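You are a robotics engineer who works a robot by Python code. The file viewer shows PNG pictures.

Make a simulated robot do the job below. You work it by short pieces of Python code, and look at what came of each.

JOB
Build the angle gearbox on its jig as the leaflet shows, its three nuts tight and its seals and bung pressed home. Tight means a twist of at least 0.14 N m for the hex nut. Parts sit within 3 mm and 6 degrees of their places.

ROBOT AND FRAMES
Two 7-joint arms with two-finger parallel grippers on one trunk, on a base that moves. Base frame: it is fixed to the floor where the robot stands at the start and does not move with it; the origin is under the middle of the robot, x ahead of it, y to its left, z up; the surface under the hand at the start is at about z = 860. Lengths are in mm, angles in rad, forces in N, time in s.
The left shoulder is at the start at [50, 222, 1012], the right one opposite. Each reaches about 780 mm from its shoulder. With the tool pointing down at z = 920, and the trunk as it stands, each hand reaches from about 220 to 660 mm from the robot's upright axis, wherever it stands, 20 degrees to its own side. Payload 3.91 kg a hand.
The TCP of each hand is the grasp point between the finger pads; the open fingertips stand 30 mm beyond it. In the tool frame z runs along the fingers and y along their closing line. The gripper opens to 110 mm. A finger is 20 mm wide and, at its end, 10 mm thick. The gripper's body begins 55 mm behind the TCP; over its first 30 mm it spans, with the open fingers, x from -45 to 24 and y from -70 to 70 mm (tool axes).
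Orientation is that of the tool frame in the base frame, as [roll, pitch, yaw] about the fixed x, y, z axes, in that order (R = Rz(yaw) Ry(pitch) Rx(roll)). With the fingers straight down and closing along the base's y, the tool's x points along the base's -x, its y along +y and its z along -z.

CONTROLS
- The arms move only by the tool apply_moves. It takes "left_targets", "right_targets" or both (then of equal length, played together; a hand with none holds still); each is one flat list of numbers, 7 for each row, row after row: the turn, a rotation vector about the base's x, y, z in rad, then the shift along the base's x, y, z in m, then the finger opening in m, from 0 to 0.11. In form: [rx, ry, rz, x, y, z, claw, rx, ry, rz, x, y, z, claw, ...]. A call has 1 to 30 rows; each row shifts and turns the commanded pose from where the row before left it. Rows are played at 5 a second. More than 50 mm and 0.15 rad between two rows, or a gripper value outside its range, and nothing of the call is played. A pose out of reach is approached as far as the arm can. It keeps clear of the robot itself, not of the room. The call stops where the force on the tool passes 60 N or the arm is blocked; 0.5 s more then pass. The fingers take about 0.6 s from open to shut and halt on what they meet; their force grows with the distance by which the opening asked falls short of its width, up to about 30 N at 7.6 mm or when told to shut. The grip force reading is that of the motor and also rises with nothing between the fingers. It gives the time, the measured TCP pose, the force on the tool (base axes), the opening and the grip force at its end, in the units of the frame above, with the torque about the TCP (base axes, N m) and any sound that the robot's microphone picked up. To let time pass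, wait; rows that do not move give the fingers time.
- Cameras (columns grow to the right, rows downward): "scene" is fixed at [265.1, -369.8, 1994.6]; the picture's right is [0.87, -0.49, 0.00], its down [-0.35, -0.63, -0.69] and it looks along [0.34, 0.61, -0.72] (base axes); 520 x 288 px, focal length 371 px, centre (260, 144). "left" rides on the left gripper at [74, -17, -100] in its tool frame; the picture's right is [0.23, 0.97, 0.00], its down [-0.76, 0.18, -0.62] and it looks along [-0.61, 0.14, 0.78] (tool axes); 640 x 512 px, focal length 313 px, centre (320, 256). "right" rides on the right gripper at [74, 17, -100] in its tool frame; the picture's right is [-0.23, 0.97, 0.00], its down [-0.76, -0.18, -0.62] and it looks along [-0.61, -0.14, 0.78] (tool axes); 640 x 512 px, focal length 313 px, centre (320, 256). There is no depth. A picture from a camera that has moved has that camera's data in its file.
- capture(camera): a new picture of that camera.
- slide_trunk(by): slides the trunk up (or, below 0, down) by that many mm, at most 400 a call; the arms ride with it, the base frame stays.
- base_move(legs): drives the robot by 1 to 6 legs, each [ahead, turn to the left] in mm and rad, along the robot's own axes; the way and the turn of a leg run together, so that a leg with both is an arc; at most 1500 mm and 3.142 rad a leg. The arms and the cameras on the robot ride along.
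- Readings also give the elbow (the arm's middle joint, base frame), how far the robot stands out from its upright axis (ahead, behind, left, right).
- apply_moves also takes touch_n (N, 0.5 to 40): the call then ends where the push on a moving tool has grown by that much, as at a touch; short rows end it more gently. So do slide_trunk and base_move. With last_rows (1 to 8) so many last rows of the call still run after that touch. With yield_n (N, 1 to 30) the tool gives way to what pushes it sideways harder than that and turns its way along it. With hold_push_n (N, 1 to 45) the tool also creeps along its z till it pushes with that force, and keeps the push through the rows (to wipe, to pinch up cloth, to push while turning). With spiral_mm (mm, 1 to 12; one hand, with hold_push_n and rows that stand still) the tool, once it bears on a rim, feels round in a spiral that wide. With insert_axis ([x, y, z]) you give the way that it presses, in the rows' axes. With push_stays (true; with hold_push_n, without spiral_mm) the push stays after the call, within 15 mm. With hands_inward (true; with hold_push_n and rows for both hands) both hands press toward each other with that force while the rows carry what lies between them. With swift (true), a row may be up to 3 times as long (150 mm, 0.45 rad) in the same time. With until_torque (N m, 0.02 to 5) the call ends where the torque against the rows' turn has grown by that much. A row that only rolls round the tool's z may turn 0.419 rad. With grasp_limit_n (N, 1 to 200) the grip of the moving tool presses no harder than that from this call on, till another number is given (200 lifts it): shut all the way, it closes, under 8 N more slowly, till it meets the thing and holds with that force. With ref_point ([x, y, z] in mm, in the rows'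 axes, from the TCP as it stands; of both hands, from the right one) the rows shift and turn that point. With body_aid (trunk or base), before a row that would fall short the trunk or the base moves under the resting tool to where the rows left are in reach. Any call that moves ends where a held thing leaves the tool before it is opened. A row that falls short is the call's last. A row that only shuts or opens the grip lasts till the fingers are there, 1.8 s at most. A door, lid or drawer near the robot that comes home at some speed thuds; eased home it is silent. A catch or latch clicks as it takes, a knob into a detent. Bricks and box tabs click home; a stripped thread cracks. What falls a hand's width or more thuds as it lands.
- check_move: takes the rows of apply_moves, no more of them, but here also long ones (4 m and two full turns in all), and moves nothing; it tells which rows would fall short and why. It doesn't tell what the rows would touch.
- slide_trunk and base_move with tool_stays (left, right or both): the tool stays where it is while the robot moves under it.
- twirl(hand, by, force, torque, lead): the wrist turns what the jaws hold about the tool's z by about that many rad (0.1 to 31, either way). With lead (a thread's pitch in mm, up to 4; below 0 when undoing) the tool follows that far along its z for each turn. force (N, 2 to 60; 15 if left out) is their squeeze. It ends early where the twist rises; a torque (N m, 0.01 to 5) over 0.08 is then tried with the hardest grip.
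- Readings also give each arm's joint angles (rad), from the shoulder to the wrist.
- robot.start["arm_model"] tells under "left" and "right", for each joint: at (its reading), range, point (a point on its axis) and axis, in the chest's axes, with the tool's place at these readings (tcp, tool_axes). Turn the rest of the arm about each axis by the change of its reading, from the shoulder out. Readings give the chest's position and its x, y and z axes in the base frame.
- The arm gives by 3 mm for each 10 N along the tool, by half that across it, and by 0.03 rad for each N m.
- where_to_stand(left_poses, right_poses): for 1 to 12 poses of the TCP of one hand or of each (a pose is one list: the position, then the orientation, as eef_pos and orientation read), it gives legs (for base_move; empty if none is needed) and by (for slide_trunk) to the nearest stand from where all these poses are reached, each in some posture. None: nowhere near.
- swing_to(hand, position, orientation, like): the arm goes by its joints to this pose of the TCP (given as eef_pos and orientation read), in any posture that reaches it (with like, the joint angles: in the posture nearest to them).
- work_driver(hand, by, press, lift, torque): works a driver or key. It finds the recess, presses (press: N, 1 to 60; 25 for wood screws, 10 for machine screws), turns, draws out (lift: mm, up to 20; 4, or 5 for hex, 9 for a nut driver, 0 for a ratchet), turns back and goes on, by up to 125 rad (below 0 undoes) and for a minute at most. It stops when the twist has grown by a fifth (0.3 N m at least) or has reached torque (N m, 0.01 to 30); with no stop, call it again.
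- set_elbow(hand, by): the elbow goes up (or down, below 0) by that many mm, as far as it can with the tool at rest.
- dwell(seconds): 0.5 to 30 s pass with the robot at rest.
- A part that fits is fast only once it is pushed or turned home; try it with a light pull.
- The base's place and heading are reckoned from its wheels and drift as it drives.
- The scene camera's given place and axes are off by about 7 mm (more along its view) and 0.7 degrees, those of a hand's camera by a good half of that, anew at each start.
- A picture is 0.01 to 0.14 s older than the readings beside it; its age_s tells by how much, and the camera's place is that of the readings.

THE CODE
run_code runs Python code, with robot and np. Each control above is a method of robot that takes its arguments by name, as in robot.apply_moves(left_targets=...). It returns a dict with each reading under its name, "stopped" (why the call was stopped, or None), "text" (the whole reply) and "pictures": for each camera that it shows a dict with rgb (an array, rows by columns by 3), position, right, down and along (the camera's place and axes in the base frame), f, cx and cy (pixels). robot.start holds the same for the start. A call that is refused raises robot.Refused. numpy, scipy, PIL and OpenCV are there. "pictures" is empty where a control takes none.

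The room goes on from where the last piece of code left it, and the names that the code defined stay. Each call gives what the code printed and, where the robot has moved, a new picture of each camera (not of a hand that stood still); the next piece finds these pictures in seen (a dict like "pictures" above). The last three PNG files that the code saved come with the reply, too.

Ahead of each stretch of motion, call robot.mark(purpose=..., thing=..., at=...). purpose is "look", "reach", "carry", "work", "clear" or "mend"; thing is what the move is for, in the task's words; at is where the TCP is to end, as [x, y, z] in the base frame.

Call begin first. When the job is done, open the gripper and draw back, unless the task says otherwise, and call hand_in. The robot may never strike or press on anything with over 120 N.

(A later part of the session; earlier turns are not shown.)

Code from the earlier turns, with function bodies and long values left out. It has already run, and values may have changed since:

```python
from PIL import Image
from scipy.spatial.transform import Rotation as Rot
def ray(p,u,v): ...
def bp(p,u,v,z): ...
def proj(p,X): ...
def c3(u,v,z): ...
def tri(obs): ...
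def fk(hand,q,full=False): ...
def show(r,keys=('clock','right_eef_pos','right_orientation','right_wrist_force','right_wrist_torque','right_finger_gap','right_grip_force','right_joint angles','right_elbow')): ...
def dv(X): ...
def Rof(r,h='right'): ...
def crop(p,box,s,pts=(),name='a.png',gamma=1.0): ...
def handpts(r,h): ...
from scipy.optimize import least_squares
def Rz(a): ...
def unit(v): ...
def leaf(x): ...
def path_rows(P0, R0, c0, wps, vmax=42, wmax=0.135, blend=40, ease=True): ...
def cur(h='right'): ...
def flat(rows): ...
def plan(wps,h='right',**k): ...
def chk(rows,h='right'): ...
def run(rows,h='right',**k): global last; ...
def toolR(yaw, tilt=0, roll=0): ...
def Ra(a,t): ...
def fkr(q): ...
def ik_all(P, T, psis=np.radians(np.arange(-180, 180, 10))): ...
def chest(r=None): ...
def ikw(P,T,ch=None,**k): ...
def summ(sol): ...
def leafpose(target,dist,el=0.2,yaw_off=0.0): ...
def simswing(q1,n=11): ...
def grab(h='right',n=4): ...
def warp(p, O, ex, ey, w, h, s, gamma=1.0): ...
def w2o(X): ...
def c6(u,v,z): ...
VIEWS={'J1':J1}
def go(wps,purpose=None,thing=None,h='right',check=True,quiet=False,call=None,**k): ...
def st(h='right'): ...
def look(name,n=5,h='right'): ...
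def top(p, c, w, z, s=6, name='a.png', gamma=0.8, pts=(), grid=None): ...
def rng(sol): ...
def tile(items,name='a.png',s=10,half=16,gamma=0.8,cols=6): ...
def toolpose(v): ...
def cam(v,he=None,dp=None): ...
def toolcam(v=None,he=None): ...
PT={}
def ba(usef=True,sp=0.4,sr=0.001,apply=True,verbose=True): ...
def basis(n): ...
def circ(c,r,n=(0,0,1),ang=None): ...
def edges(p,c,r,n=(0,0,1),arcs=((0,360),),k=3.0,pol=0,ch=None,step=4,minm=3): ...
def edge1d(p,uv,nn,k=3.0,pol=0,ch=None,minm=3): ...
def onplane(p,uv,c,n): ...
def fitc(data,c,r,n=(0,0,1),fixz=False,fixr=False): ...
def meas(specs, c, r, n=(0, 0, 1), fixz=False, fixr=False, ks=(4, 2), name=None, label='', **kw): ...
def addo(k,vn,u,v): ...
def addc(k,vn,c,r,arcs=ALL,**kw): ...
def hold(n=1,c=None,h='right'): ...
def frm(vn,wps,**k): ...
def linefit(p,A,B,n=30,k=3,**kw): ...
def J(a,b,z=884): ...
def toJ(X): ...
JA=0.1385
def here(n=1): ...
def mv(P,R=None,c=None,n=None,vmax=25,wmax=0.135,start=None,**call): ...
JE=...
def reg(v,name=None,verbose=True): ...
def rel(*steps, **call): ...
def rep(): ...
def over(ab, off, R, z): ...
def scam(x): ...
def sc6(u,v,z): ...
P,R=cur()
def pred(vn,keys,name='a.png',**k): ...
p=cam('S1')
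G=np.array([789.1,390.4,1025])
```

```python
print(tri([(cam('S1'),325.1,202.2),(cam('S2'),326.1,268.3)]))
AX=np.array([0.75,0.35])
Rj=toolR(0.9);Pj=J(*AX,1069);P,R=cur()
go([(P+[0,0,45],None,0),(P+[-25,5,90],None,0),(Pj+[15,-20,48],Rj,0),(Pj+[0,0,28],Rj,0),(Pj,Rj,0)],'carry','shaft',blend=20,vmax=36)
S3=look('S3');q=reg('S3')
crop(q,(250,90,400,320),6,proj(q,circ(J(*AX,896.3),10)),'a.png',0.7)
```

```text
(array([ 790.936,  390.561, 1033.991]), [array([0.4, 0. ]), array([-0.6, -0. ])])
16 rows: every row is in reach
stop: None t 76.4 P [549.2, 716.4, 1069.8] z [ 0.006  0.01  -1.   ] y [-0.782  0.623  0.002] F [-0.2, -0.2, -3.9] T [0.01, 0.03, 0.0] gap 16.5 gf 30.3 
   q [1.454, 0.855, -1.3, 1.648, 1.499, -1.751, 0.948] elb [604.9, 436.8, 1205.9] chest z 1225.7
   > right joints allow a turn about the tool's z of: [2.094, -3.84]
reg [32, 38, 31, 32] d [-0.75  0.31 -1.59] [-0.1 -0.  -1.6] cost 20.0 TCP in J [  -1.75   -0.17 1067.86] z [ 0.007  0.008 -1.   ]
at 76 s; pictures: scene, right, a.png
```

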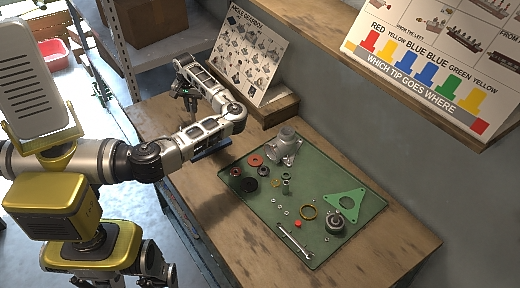

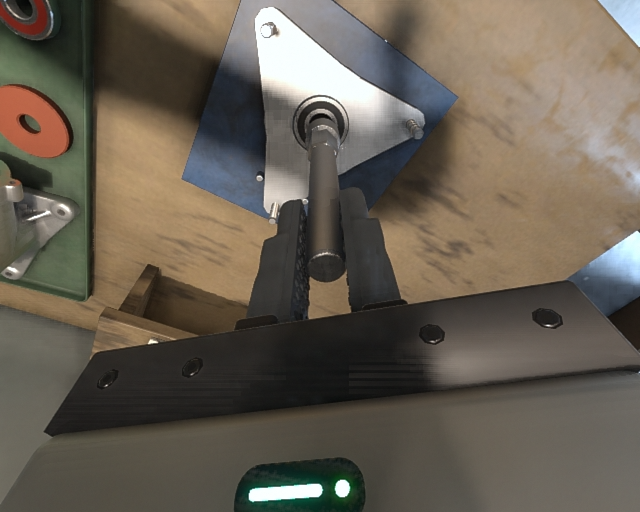

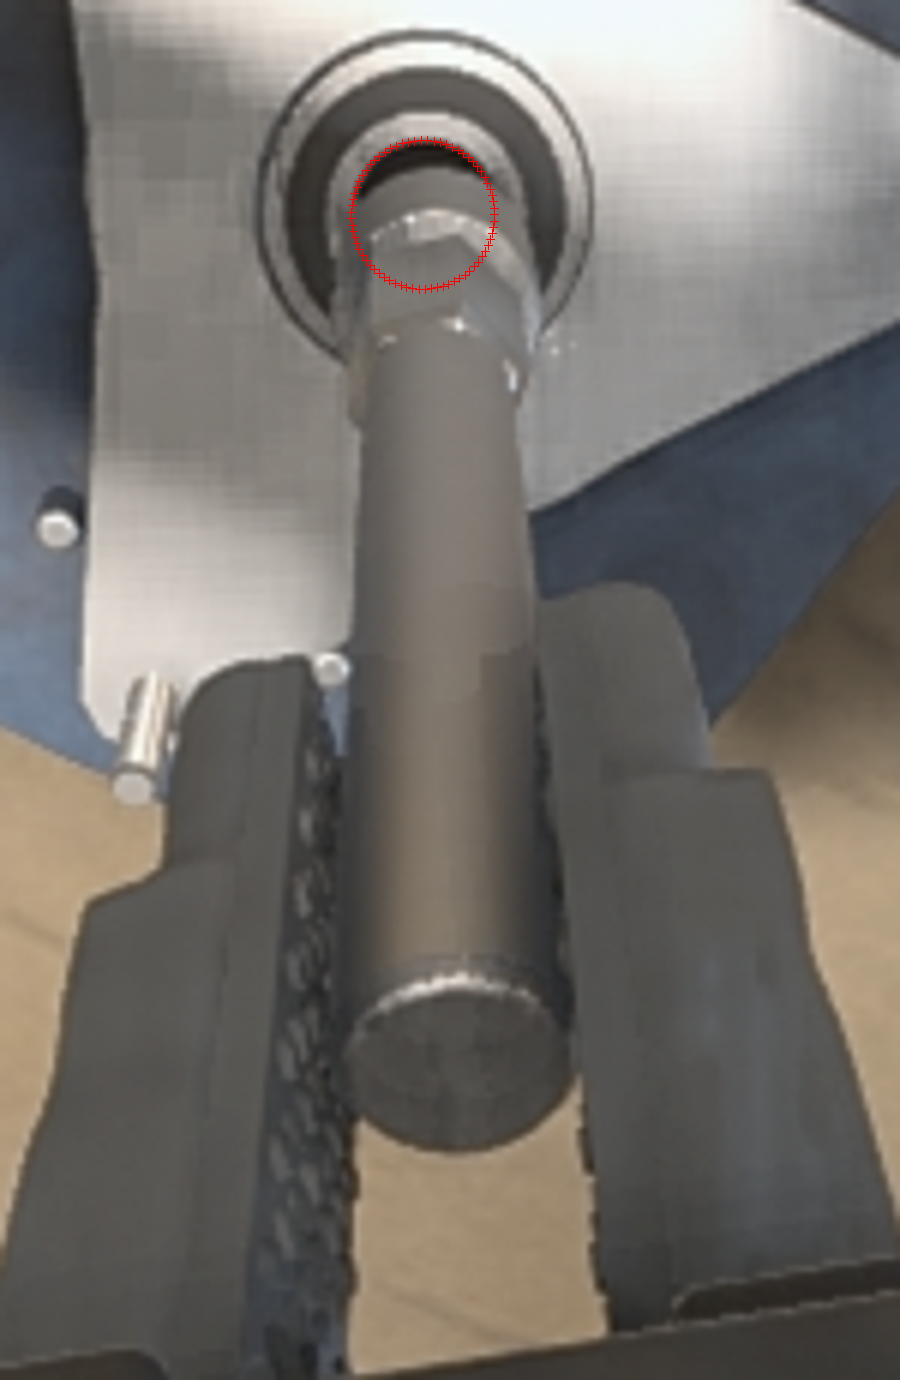

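```python
import inspect
def reg(v,name=None,verbose=True):
    if isinstance(v,str): v=VIEWS[v]
    v['d']=np.zeros(6);img=v['rgb'].astype(float)
    for k in (3.5,1.5):
        p=cam(v);data=[]
        for A_,B_,nr in JE:
            cj=toJ(p['position'])[:2];z=884.
            if (cj-A_)@np.array(nr)>0: continue
            ab=np.linspace(A_,B_,60)[1:-1];X=np.array([J(*q,z) for q in ab]);ok=(X-p['position'])@p['along']>20;X=X[ok];ab=ab[ok]
            if len(X)<2: continue
            uv=proj(p,X);o=proj(p,np.array([J(*(q+nr),z) for q in ab]))-uv;t=unit(uv[-1]-uv[0]);nn=np.array([t[1],-t[0]]);nn*=np.sign(o[0]@nn)
            ok=(uv[:,0]>8)&(uv[:,0]<632)&(uv[:,1]>8)&(uv[:,1]<420);uv=uv[ok]
            if not len(uv): continue
            g=lambda q:img[q[:,1].astype(int),q[:,0].astype(int)]
            ci=g(uv-nn*(k+2));co=g(uv+nn*(k+2));ok=((ci[:,2]-ci[:,0])/(ci.sum(1)+20)>0.02)&((co[:,0]-co[:,2])/(co.sum(1)+20)>0.08);uv=uv[ok]
            if len(uv)<3: continue
            e=edge1d(p,uv,np.tile(nn,(len(uv),1)),k,1,[1,0,-0.3],1.5)
            if len(e)>2: data.append((e,np.array(A_),np.array(nr),z,nn))
        def f(x):
            q=cam(v,dp=x[:6]);res=[]
            for e,A_,nr,z,nn in data:
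                W=onplane(q,e-nn*x[6],[0,0,z],np.array([0,0,1.]));res+=list(((toJ(W)[:,:2]-A_)@nr)*313/((W-q['position'])@q['along'])/0.3/np.sqrt(max(1,len(e)/6)))
            return np.r_[res,x[:3]/[0.7,0.7,0.4],x[3:6]/0.0015,(x[6]-0.3)/0.3]
        s=least_squares(f,np.zeros(7),loss='soft_l1',x_scale=[1,1,1,.002,.002,.002,1]);v['d']=s.x[:6]
    q=cam(v)
    if verbose: print('reg',[len(d[0]) for d in data],'d',s.x[:3].round(2),(s.x[3:6]*1000).round(1),'bias',s.x[6].round(2),'cost',round(s.cost,1),'TCP in J',toJ(q['P']).round(2),'z',(Rz(JA).T@q['R'][:,2]).round(4))
    if name: crop(q,(0,0,640,400),2.8,np.vstack([d[0] for d in data]),name)
    return q
for n in ('J2','C5','B6','S3'): q=reg(n)
b_,_=meas([('S3',((130,330),))],J(*AX,896.2),20,label='bearing',pol=1,fixz=True,ks=(2,1.5));print(toJ(b_))
b2,_=meas([('S3',((130,330),))],J(*AX,896.3),23.9,label='pocket',pol=1,fixz=True,ks=(1.5,1));print(toJ(b2))
ct,_=meas([(toolcam('S2'),((-100,100),))],[0,0,132.1],12.5,label='collar in tool S2',pol=-1,fixz=True,ks=(2,1.5),name='a.png')
tt=onplane(toolcam(),[326.1,268.3],[0,0,-11],np.array([0,0,1.]))[0];print(tt)
foot=ct+(ct-tt)*30/143;print('foot',foot,toJ(q['P']+q['R']@foot),'axis',Rz(JA).T@q['R']@unit(ct-tt))
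crop(q,(295,105,355,165),14,proj(toolcam(),circ(ct,12.5)),'b.png',0.8)
```

```text
reg [23, 58, 58, 30] d [-0.56  0.13 -0.04] [ 0.4 -0.3 -0.5] bias 0.28 cost 19.9 TCP in J [   4.68   19.   1123.76] z [ 0.002 -0.001 -1.   ]
reg [24, 37, 38] d [-0.64 -0.67  0.02] [-0.4  0.1 -1.2] bias 0.24 cost 2.5 TCP in J [-29.36 -26.12 992.58] z [-0.003 -0.005 -1.   ]
reg [26, 40, 32, 28] d [-0.86 -0.29 -0.46] [ 0.4  0.8 -1.1] bias 0.37 cost 6.8 TCP in J [ -1.3   -0.55 945.4 ] z [ 0.     0.004 -1.   ]
reg [31, 38, 31, 20] d [-0.71 -0.15 -0.1 ] [ 0.   1.4 -1.6] bias 0.4 cost 7.0 TCP in J [  -1.78   -0.63 1069.35] z [ 0.006  0.009 -1.   ]
bearing c [550.37 718.24 896.2 ] dia 39.79 err 0.06 n 50
[  1.064   0.718 896.2  ]
pocket c [550.18 717.82 896.3 ] dia 47.93 err 0.09 n 50
[  0.82    0.325 896.3  ]
collar in tool S2 c [ -0.89  -0.34 132.1 ] dia 24.94 err 0.09 n 50
[ -0.363  -0.055 -11.   ]
foot [ -1.003  -0.399 162.121] [  0.173   1.164 907.243] axis [ 0.01  0.01 -1.  ]
at 76 s; pictures: a.png, b.png
```

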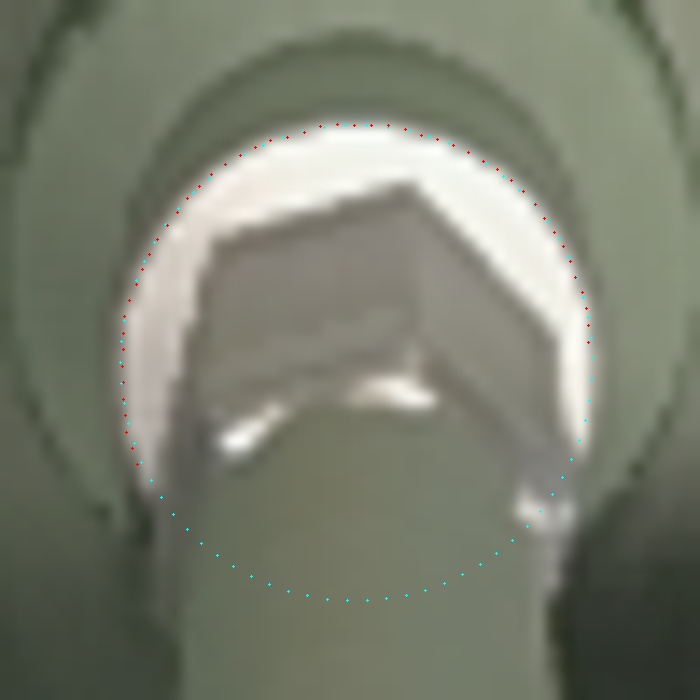

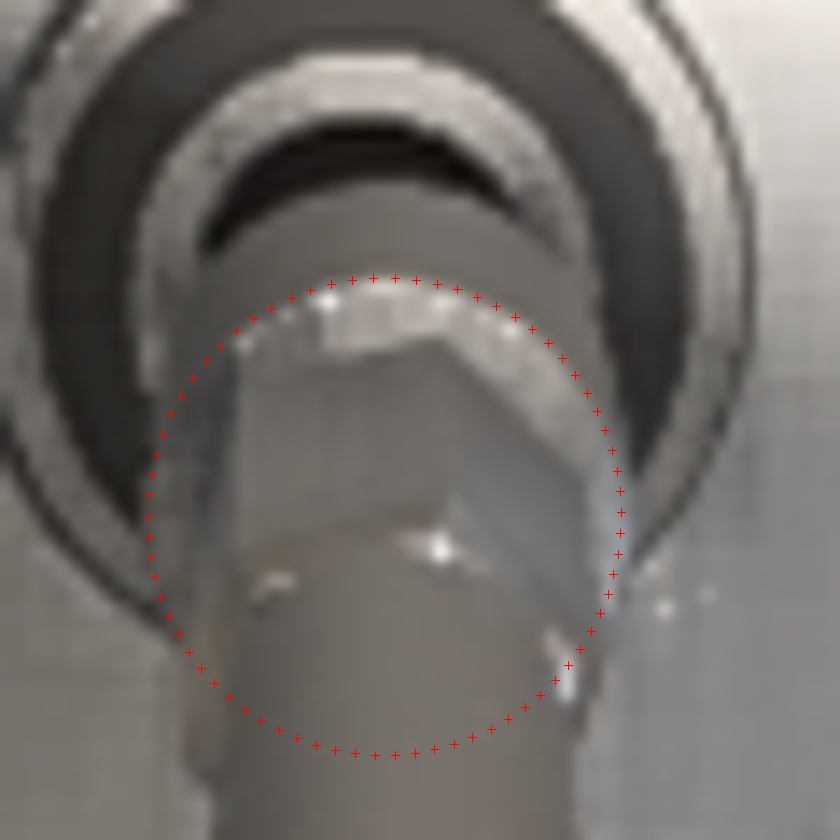

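```python
def align(a,b):
    a=unit(a);b=unit(b);v=np.cross(a,b);s=np.linalg.norm(v)
    return np.eye(3) if s<1e-9 else Rot.from_rotvec(v/s*np.arctan2(s,a@b)).as_matrix()
DOWN=np.array([0,0,-1.])
def aim(q,pt,ax,X,A=DOWN):
    R=align(q['R']@ax,A)@q['R'];return np.array(X)-R@pt,R
def rq(name=None,n=3):
    v=grab('right',n)
    if name: VIEWS[name]=v
    return reg(v,verbose=False)
def say(q,pt,ax=(0,0,1)): print('  part in J',toJ(q['P']+q['R']@pt).round(2),'axis',(Rz(JA).T@q['R']@np.array(ax)).round(4))
AX=np.array([0.9,0.45]);sax=unit(ct-tt)
robot.mark(purpose='carry',thing='shaft',at=[float(x) for x in J(*AX,1044)])
P,R=aim(q,foot,sax,J(*AX,899.5));mv(P,R,vmax=5,start=q);q=rq();say(q,foot,sax)
e=toJ(q['P']+q['R']@foot)[:2]-AX
if np.linalg.norm(e)<1.2:
    d=Rz(JA)@[-e[0],-e[1],0]
    rel((d[0],d[1],-1.5),*[(0,0,-3)]*7,touch_n=8);q=rq('S4');say(q,foot,sax)
```

```text
now [ 551.4   718.33 1060.61] J [   2.1     0.66 1060.61] z [-0.004 -0.007 -1.   ] F [-0.6, -0.1, -3.9] T [-0.02, 0.01, -0.02] gap 16.5 None
  part in J [  1.39   0.4  898.56] axis [-0.    -0.006 -1.   ]
  now [ 550.4   719.09 1044.19] J [   1.21    1.55 1044.19] z [-0.003 -0.007 -1.   ] F [-1.1, 0.1, -1.7] T [-0.03, -0.03, -0.01] gap 16.5 gf 29.8 stopped in row 8 (right hand): the force on the tool changed by as much as was asked; the commanded pose now lies on the row's line, as far along as the tool got
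  part in J [  1.29   0.57 882.04] axis [ 0.001 -0.007 -1.   ]
at 80 s; pictures: scene, right
```

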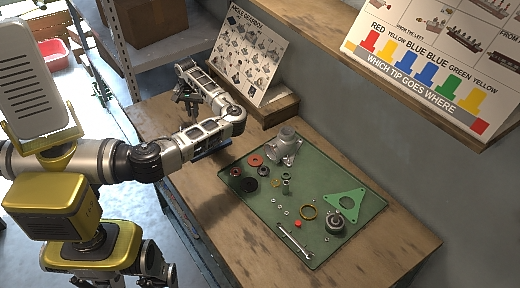

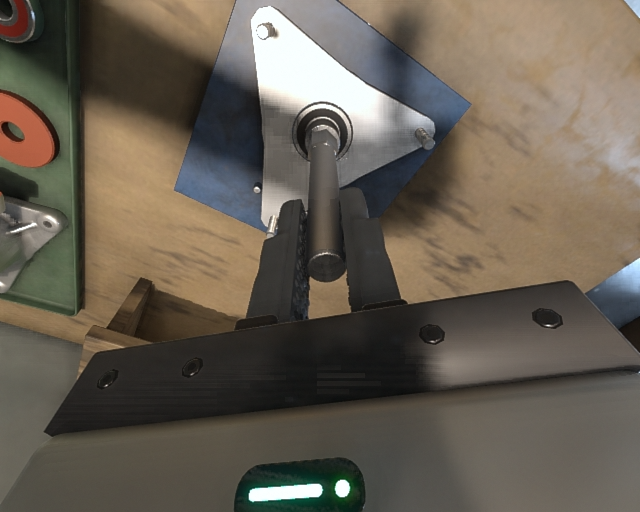

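```python
P,R=cur();S4q=q
robot.mark(purpose='clear',thing='shaft',at=[float(P[0]),float(P[1]),1102.])
run(hold(1,34));go([(P+[0,0,58],None,46)])
S5=look('S5');q=reg('S5')
crop(q,(285,80,365,230),8,[proj(q,J(*AX,z)) for z in (912.2,1055)],'a.png',0.7)
top(cam('S2'),(789,390),(40,40),893.2,20,'b.png')
```

```text
2 rows: every row is in reach
stop: None t 81.1 P [550.7, 718.1, 1102.9] z [-0.001 -0.006 -1.   ] y [-0.782  0.623 -0.003] F [-0.2, 0.5, 0.0] T [-0.01, -0.01, -0.03] gap 46.4 gf 0.1 
   q [1.504, 0.827, -1.255, 1.602, 1.536, -1.843, 0.934] elb [602.4, 447.6, 1219.8] chest z 1225.7
   > right joints allow a turn about the tool's z of: [2.094, -3.84]
reg [30, 52, 55, 28] d [-0.97 -0.5  -0.15] [-0.1 -0.1 -0.8] bias 0.35 cost 15.8 TCP in J [   0.23    0.02 1103.02] z [-0.003 -0.005 -1.   ]
at 81 s; pictures: scene, right, a.png, b.png
```

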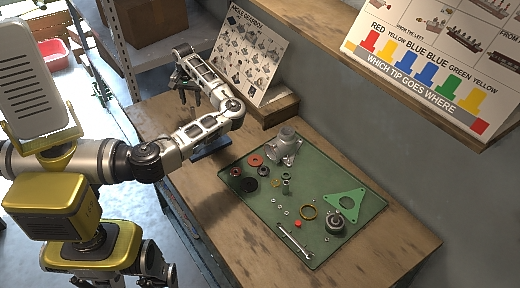

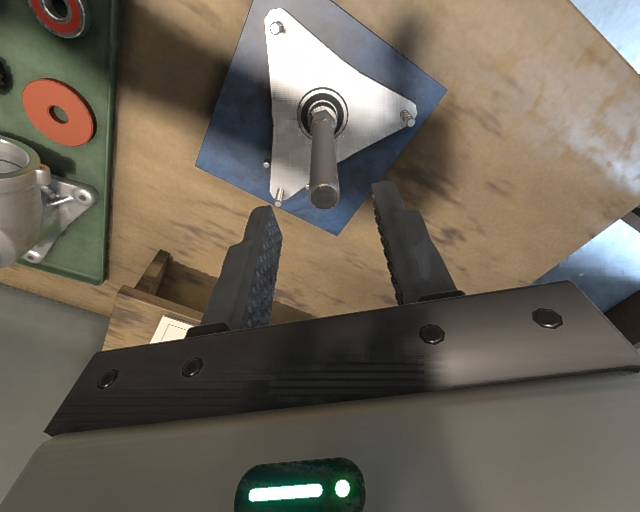

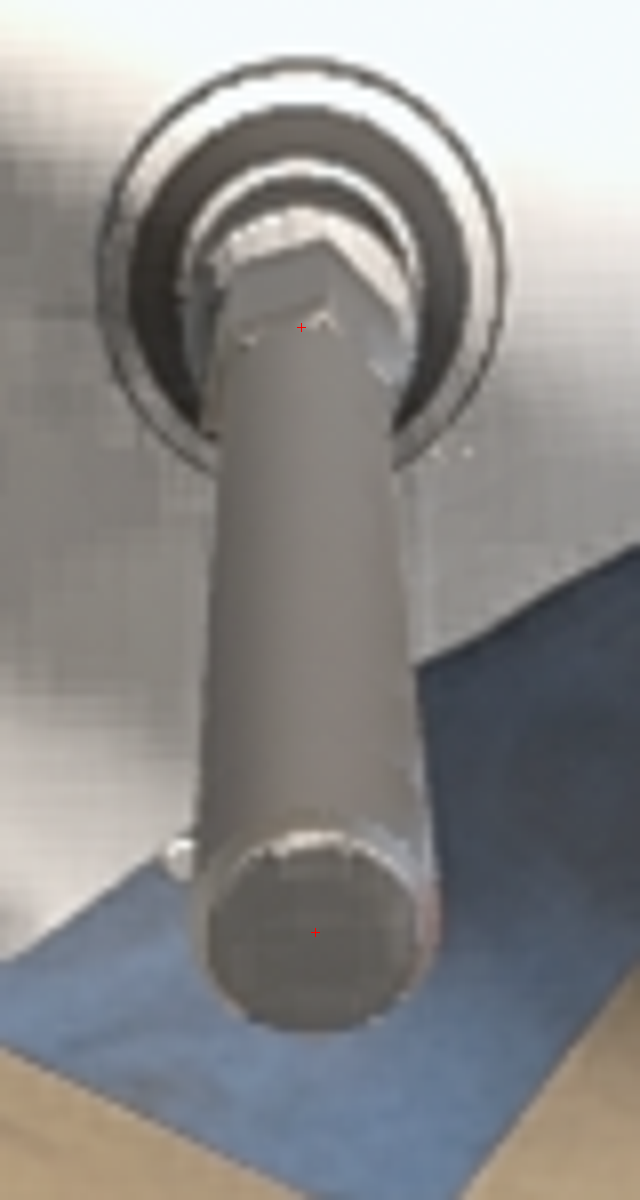

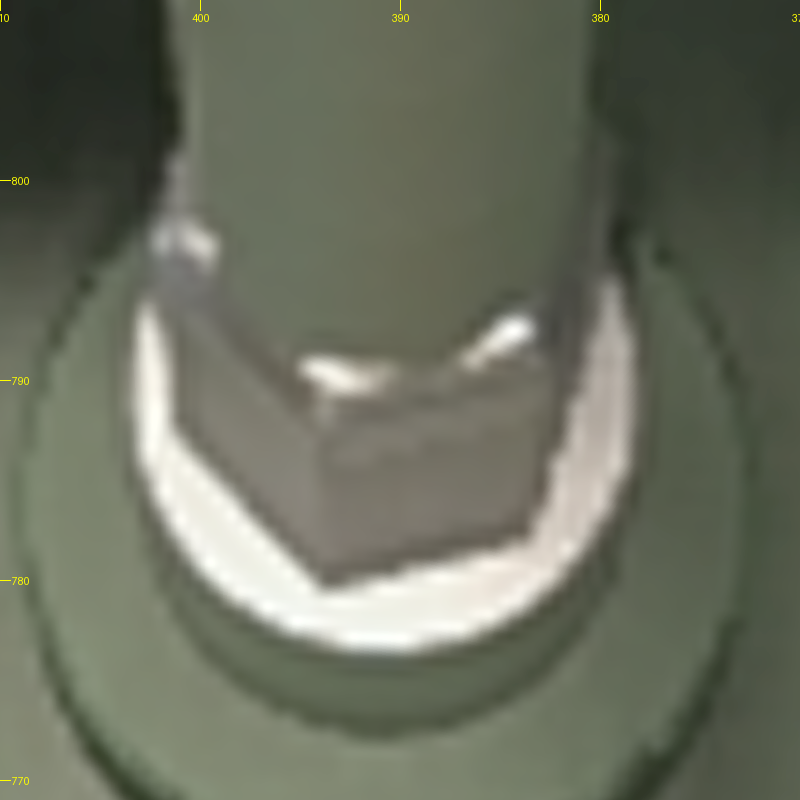

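```python
HEXJ=0.235+np.arctan2(-S4q['R'][0,1],S4q['R'][1,1])-np.arctan2(-cam('S2')['R'][0,1],cam('S2')['R'][1,1]);print(HEXJ)
TILT=np.radians(42);Rp=toolR(0.15,TILT);ptS=np.array([4.0,0,24.3])
X=PT['shim']-[0,0,1];Gs=X-Rp@ptS;print(Gs)
go([((620,580,1090),toolR(0.6,0.35),46),(Gs+[-10,20,110],Rp,46),(Gs+[0,0,45],Rp,46)],'reach','brass shim',blend=40)
M1=look('M1')
crop(cam('M1'),(100,60,560,330),4,proj(cam('M1'),circ(PT['shim'],18.5)),'a.png',0.8)
```

```text
0.9373381285614002
[722.595 375.836 892.603]
12 rows: every row is in reach
stop: None t 83.9 P [722.6, 375.2, 936.2] z [ 0.662  0.1   -0.743] y [-0.151  0.989 -0.001] F [-0.5, -0.4, -0.2] T [-0.01, 0.01, 0.0] gap 46.4 gf 0.0 
   q [1.194, 1.95, -1.904, 2.135, 0.34, -0.859, 1.799] elb [522.3, 139.2, 1255.8] chest z 1229.7
   > right joints allow a turn about the tool's z of: [2.269, -6.283]
at 84 s; pictures: scene, right, a.png
```

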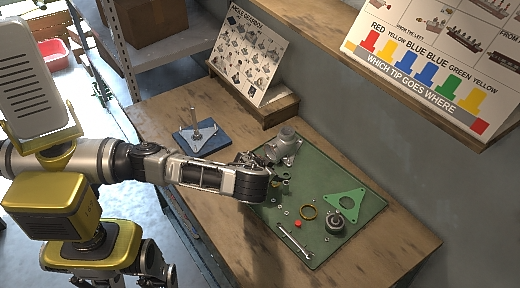

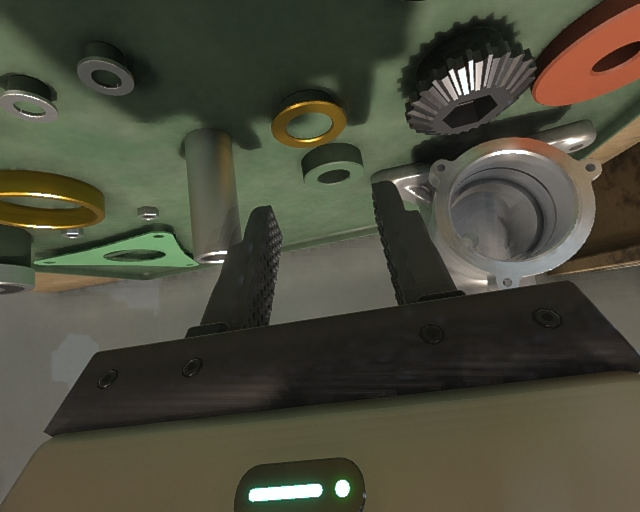

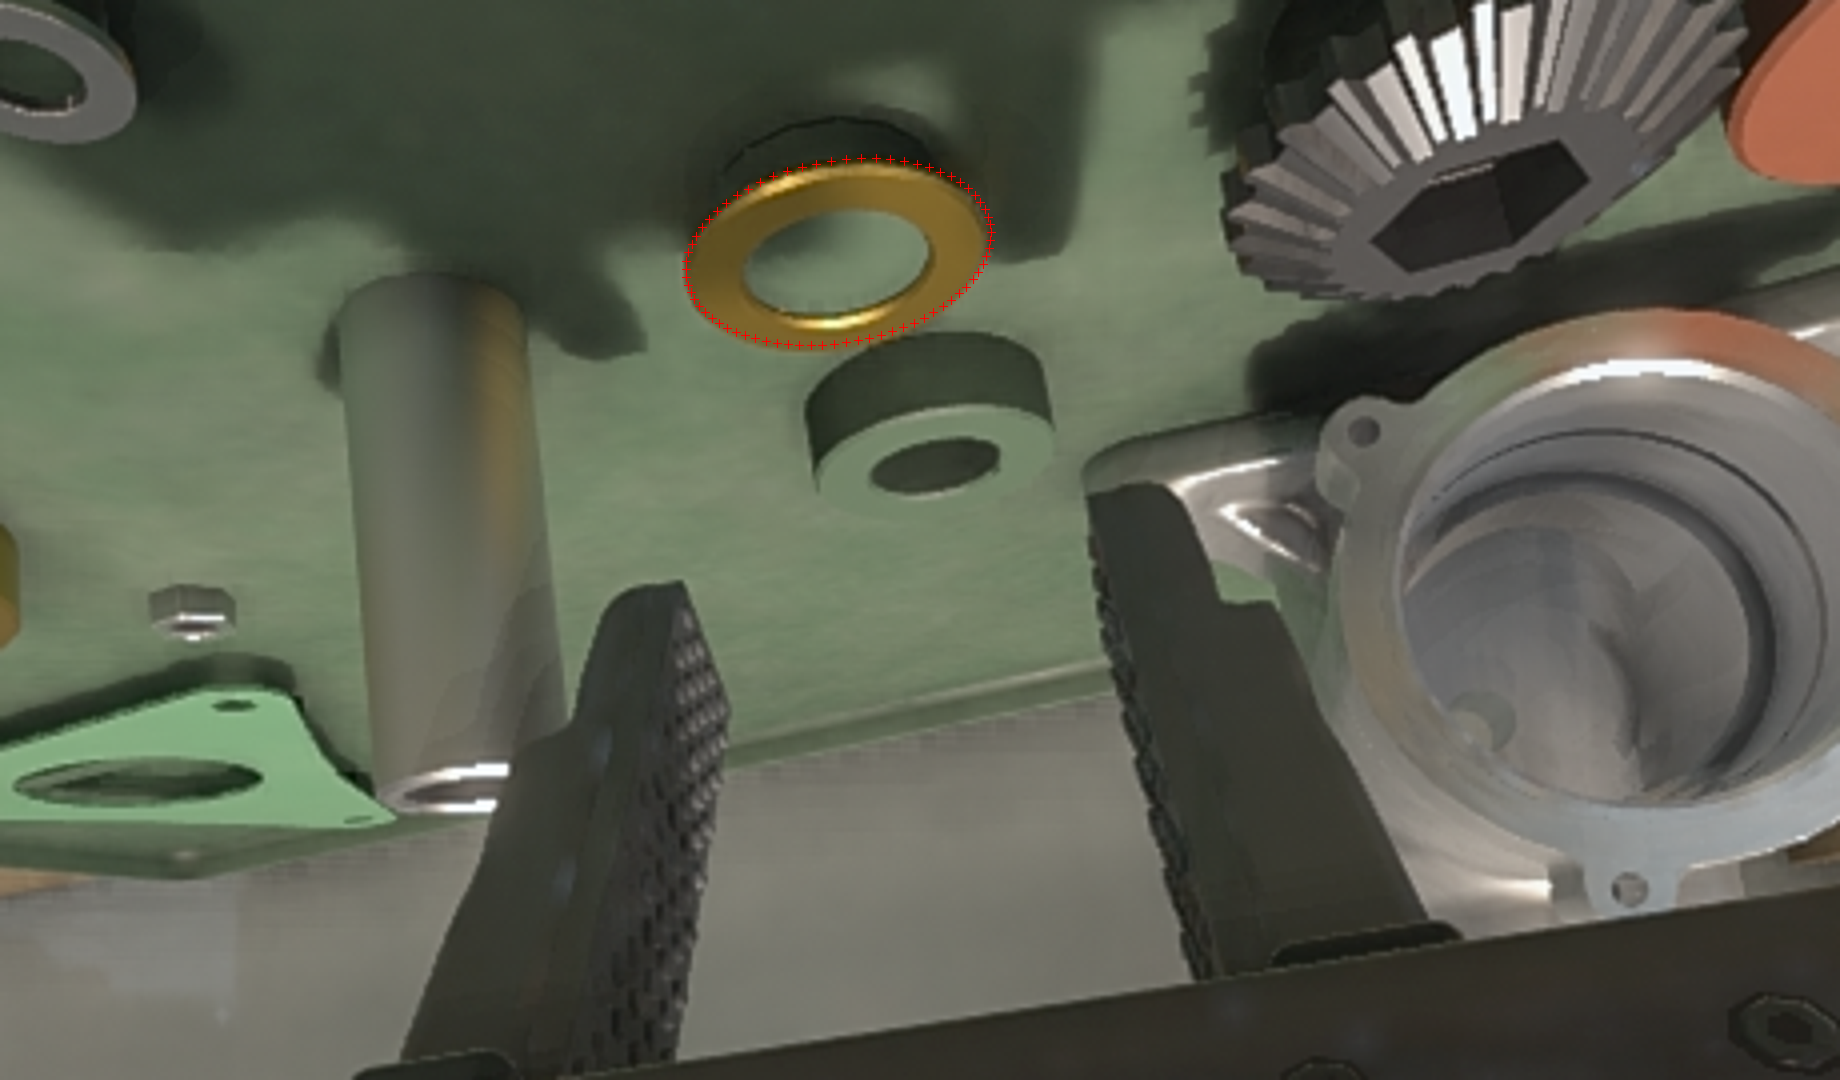

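```python
it=[addc('shim','M1',PT['shim'],18.4,arcs=((-80,80),),ch=[1,0,-1],pol=-1,fixr=True,ks=(2,1.5)),addc('w1','M1',PT['w1'],8,arcs=((-100,100),),pol=-1,fixr=True,ks=(2.5,1.5))]
addo('gL','M1',100+233/4,60+705/4);addo('gB','M1',100+358/4,60+820/4)
ba(True,verbose=False);print({k:PT[k].round(1) for k in ('gL','gB','gR','hR','shim','w1','nutA')},VIEWS['M1']['d'])
X=PT['shim']-[0,0,1];Gs=X-Rp@ptS
robot.mark(purpose='reach',thing='brass shim',at=[float(x) for x in Gs])
q=mv(Gs+[0,0,6],Rp,46,vmax=22,start=cam('M1'))
q=mv(Gs,Rp,46,vmax=3,start=q,touch_n=2)
print('shim in tool',q['R'].T@(X-q['P']))
```

```text
shim M1 c [737.35 377.63 872.87] dia 36.8 err 0.28 n 40
w1 M1 c [691.58 309.63 872.92] dia 16 err 0.12 n 48
cost 38.57032319533568 dof 63 dC [ 2.448 -2.325 -1.417] +- [0.338 0.252 0.553] rot [-1.811 -1.493 -3.334] +- [1.176 1.766 1.129] finger [-0.294  0.761 -0.039]
{'gL': array([868.4, 234. , 873.4]), 'gB': array([1007. ,  202.5,  874.3]), 'gR': array([897.2, 111.2, 875.7]), 'hR': array([827.8, 433.7, 878.6]), 'shim': array([735.8, 377.7, 873.5]), 'w1': array([690.8, 310.2, 873.3]), 'nutA': array([827.1, 248.4, 870.3])} [-0.011  0.141 -0.224  0.     0.    -0.   ]
  now [721.29 375.69 899.81] J [ 123.06 -362.15  899.81] z [ 0.659  0.1   -0.745] F [-0.2, 0.2, 0.5] T [0.0, -0.01, -0.02] gap 46.4 None
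  now [723.18 376.   892.29] J [ 124.97 -362.1   892.29] z [ 0.661  0.104 -0.743] F [1.2, -0.5, 0.4] T [0.02, -0.03, 0.05] gap 46.4 None
shim in tool [ 3.743 -0.317 23.193]
at 86 s; pictures: scene, right
```

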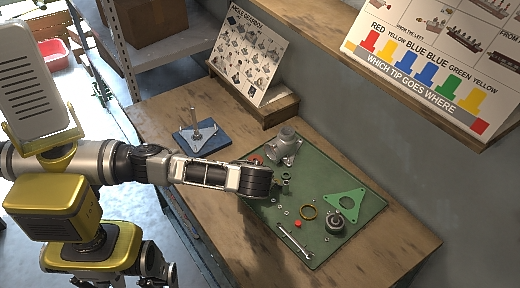

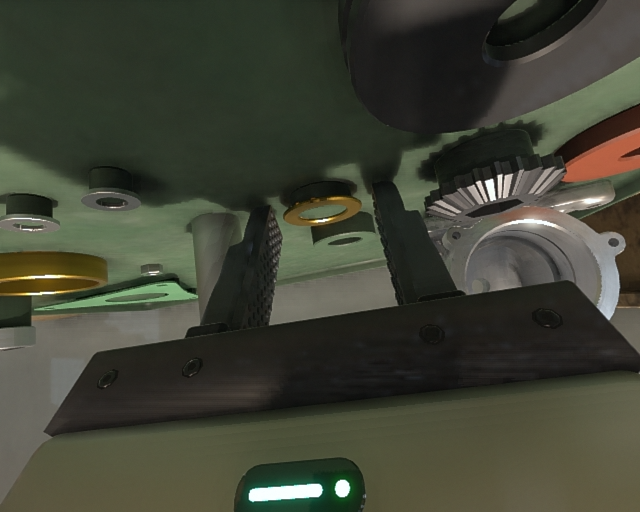

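```python
M2=look('M2')
rel((0,0,0.4,40),(0,0,0,0),(0,0,0,0),grasp_limit_n=10)
M3=look('M3')
robot.mark(purpose='carry',thing='brass shim',at=[715.,385.,950.])
P,R=cur();go([(P+[0,0,30],None,0),(P+[-12,12,65],None,0)],vmax=30,blend=10)
M4=look('M4')
Image.fromarray(np.vstack([np.array(crop(cam(v),(250,165,400,245),8,[],'b.png',0.8)) for v in ('M3','M4')])).save('a.png')
```

```text
now [723.08 376.16 892.29] J [ 124.9  -361.93  892.29] z [ 0.661  0.104 -0.743] F [0.3, -0.3, 0.1] T [-0.01, -0.02, 0.02] gap 36.5 gf 8.2 None
4 rows: every row is in reach
stop: None t 88.6 P [710.6, 387.3, 958.3] z [ 0.661  0.104 -0.743] y [-0.15   0.989  0.005] F [1.0, -0.2, -0.6] T [-0.01, -0.04, -0.01] gap 36.5 gf 8.3 
   q [1.162, 1.986, -1.792, 2.231, 0.415, -0.93, 1.756] elb [517.9, 137.8, 1260.1] chest z 1222.9
   > right joints allow a turn about the tool's z of: [2.094, -6.283]
at 89 s; pictures: scene, right, b.png, a.png
```

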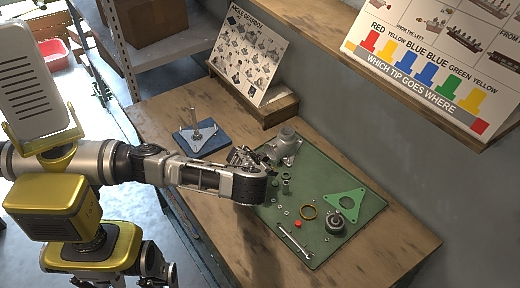

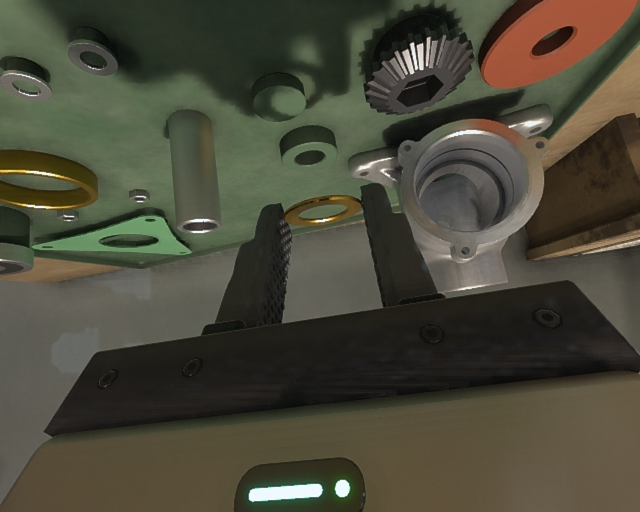

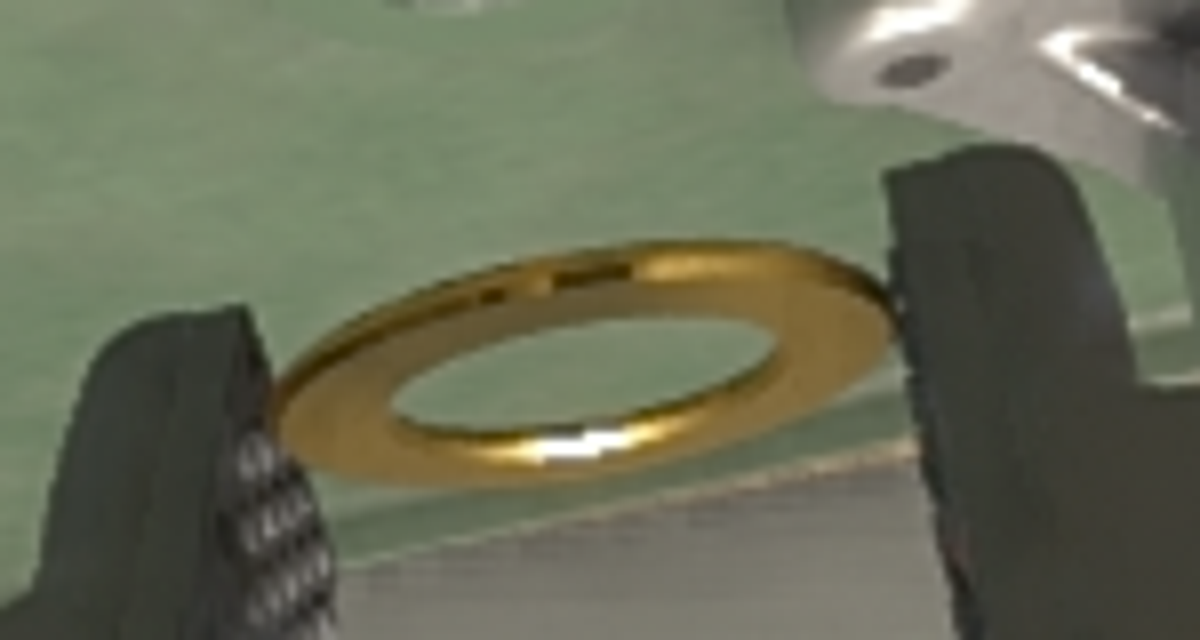

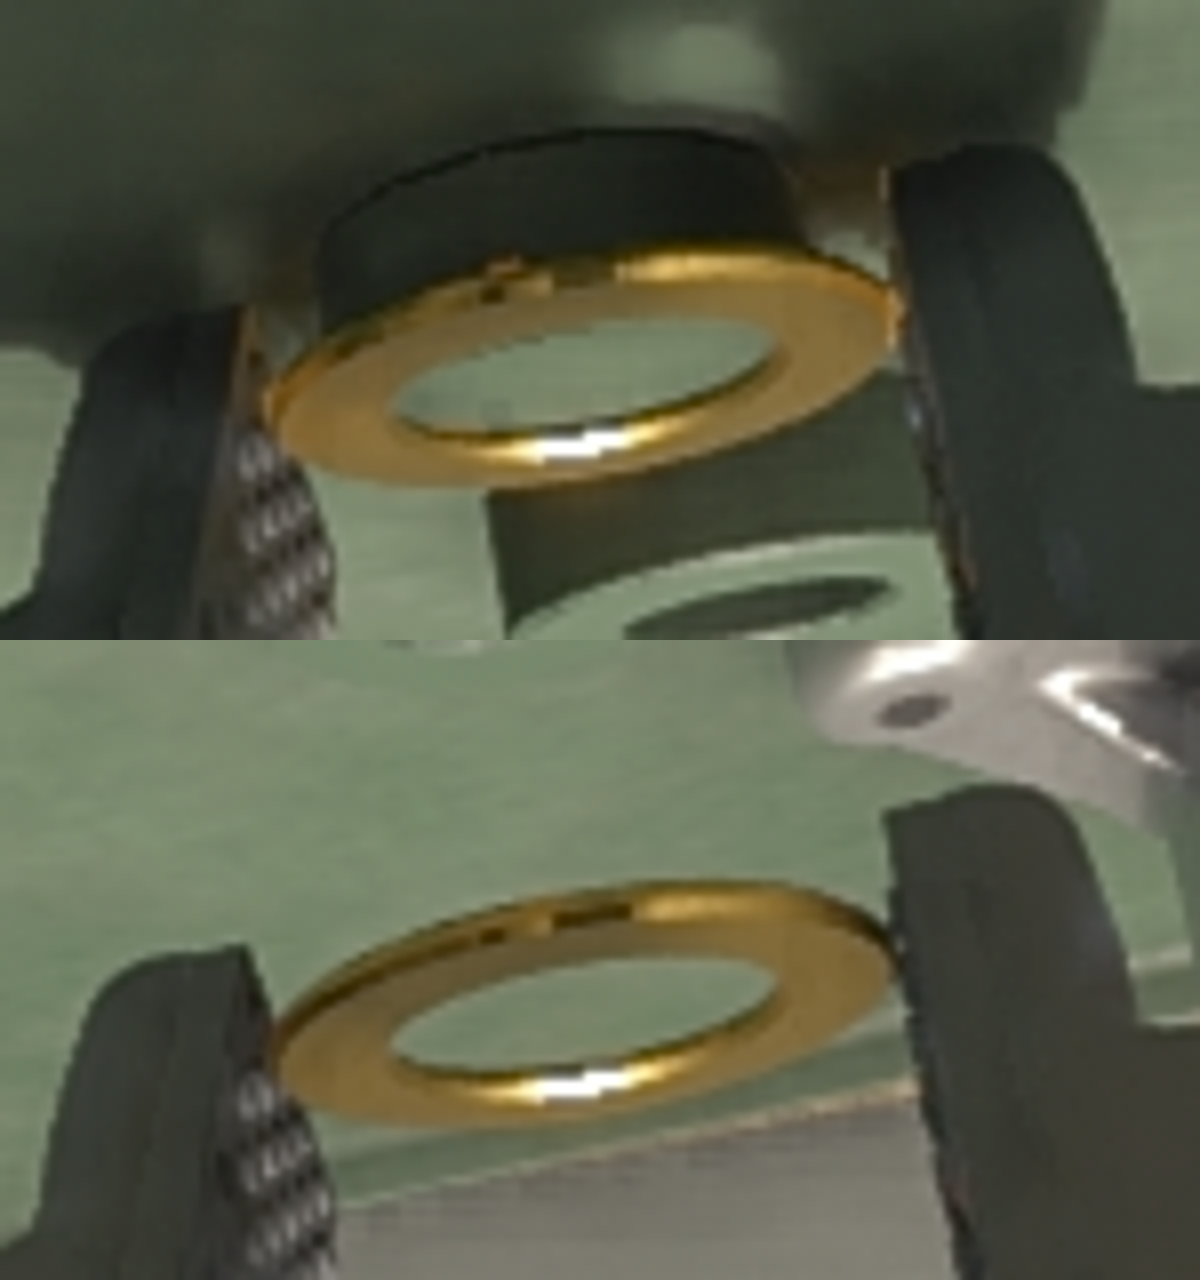

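```python
p=cam('M3');axS=p['R'].T@DOWN
c_,r_=meas([(toolcam('M4'),((0,360),))],p['R'].T@(PT['shim']-p['P']),18.5,n=axS,ch=[1,0,-1],pol=-1,fixz=True,label='shim in tool',ks=(2,1.5),name='b.png')
ptS=p['R'].T@(PT['shim']-[0,0,1]-p['P']);ptS[1]=0;print(ptS)
Rj=toolR(0.6,TILT);Pj=J(*AX,1066)-Rj@ptS
go([((630,540,1100),toolR(0.4,TILT),0),(Pj+[5,-30,18],Rj,0),(Pj,Rj,0)],'carry','brass shim',blend=25)
M5=look('M5');q=cam('M5');say(q,ptS,axS)
crop(q,(230,90,430,260),7,np.vstack([proj(q,circ(J(*AX,1055),7.5)),proj(toolcam(),[ptS])]),'a.png',0.8)
```

```text
shim in tool c [ 4.02  0.18 21.61] dia 34.99 err 0.25 n 66
[ 3.69   0.    23.245]
12 rows: every row is in reach
stop: None t 91.5 P [539.1, 711.1, 1085.2] z [ 0.554  0.38  -0.741] y [-0.567  0.824 -0.001] F [0.2, 0.1, -0.5] T [0.01, -0.03, 0.02] gap 36.5 gf 8.5 
   q [1.4, 0.939, -1.389, 2.18, 0.771, -1.726, 1.6] elb [612.2, 410.6, 1202.2] chest z 1228.3
   > right joints allow a turn about the tool's z of: [1.745, -5.061]
  part in J [   0.72    1.5  1065.8 ] axis [ 0.005 -0.006 -1.   ]
at 91 s; pictures: scene, right, b.png, a.png
```

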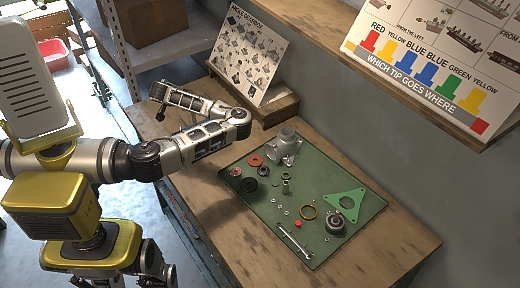

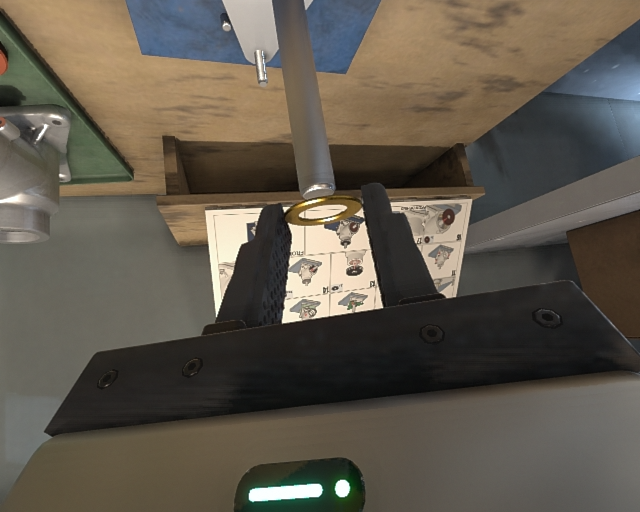

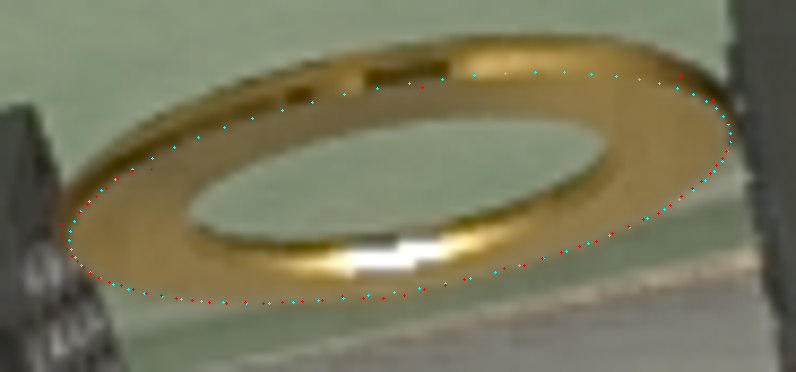

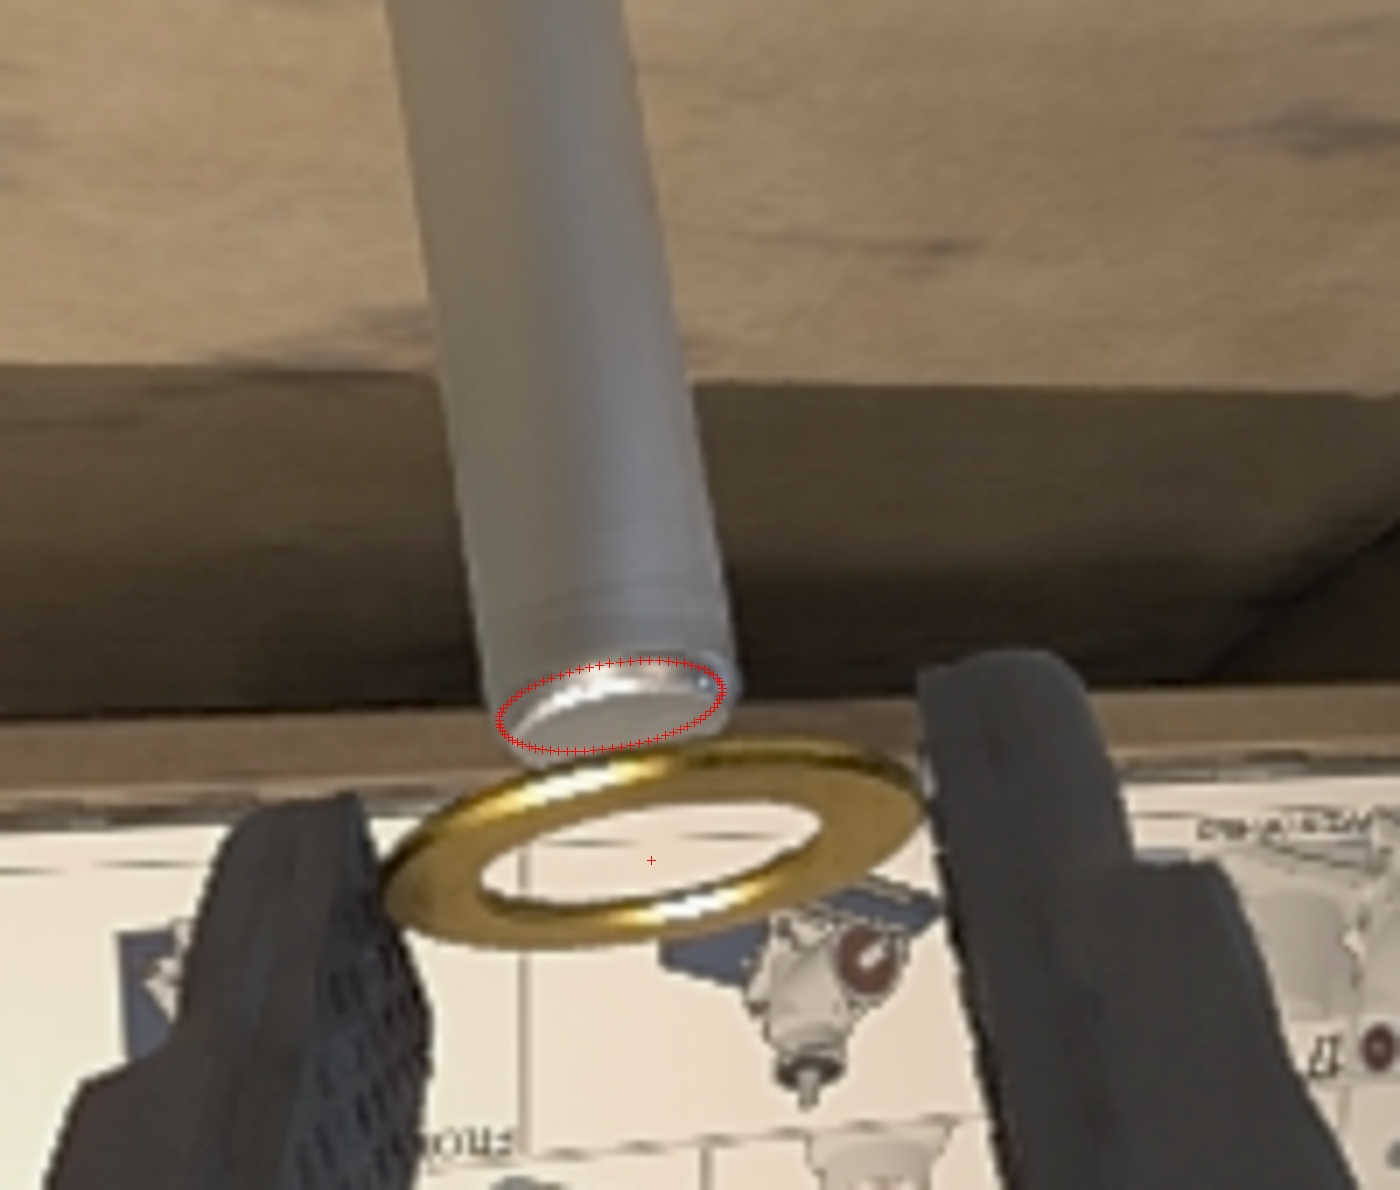

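```python
ptS=ptS+axS*0.6
robot.mark(purpose='carry',thing='brass shim',at=[float(x) for x in J(*AX,913.3)-Rj@ptS])
e=Rz(JA)@np.r_[AX-toJ(q['P']+q['R']@ptS)[:2],0]
q=rel((e[0],e[1],-5),*[(0,0,-19.5)]*6,touch_n=3)
M6=look('M6');q=reg('M6');say(q,ptS,axS)
crop(q,(230,110,430,280),7,np.vstack([proj(q,circ(J(*AX,912.2),12.5)),proj(toolcam(),[ptS])]),'a.png',0.8)
```

```text
now [540.43 710.57 963.66] J [ -9.84  -5.51 963.66] z [ 0.555  0.381 -0.74 ] F [-0.2, 0.5, 0.4] T [-0.01, -0.04, 0.01] gap 36.5 gf 8.4 None
reg [44, 34, 45] d [-1.06 -0.1   0.27] [-0.8  0.8 -2. ] bias 0.16 cost 5.8 TCP in J [-10.9   -5.45 963.93] z [ 0.602  0.299 -0.741]
  part in J [  0.64   0.28 943.63] axis [ 0.006 -0.004 -1.   ]
at 97 s; pictures: scene, right, a.png
```

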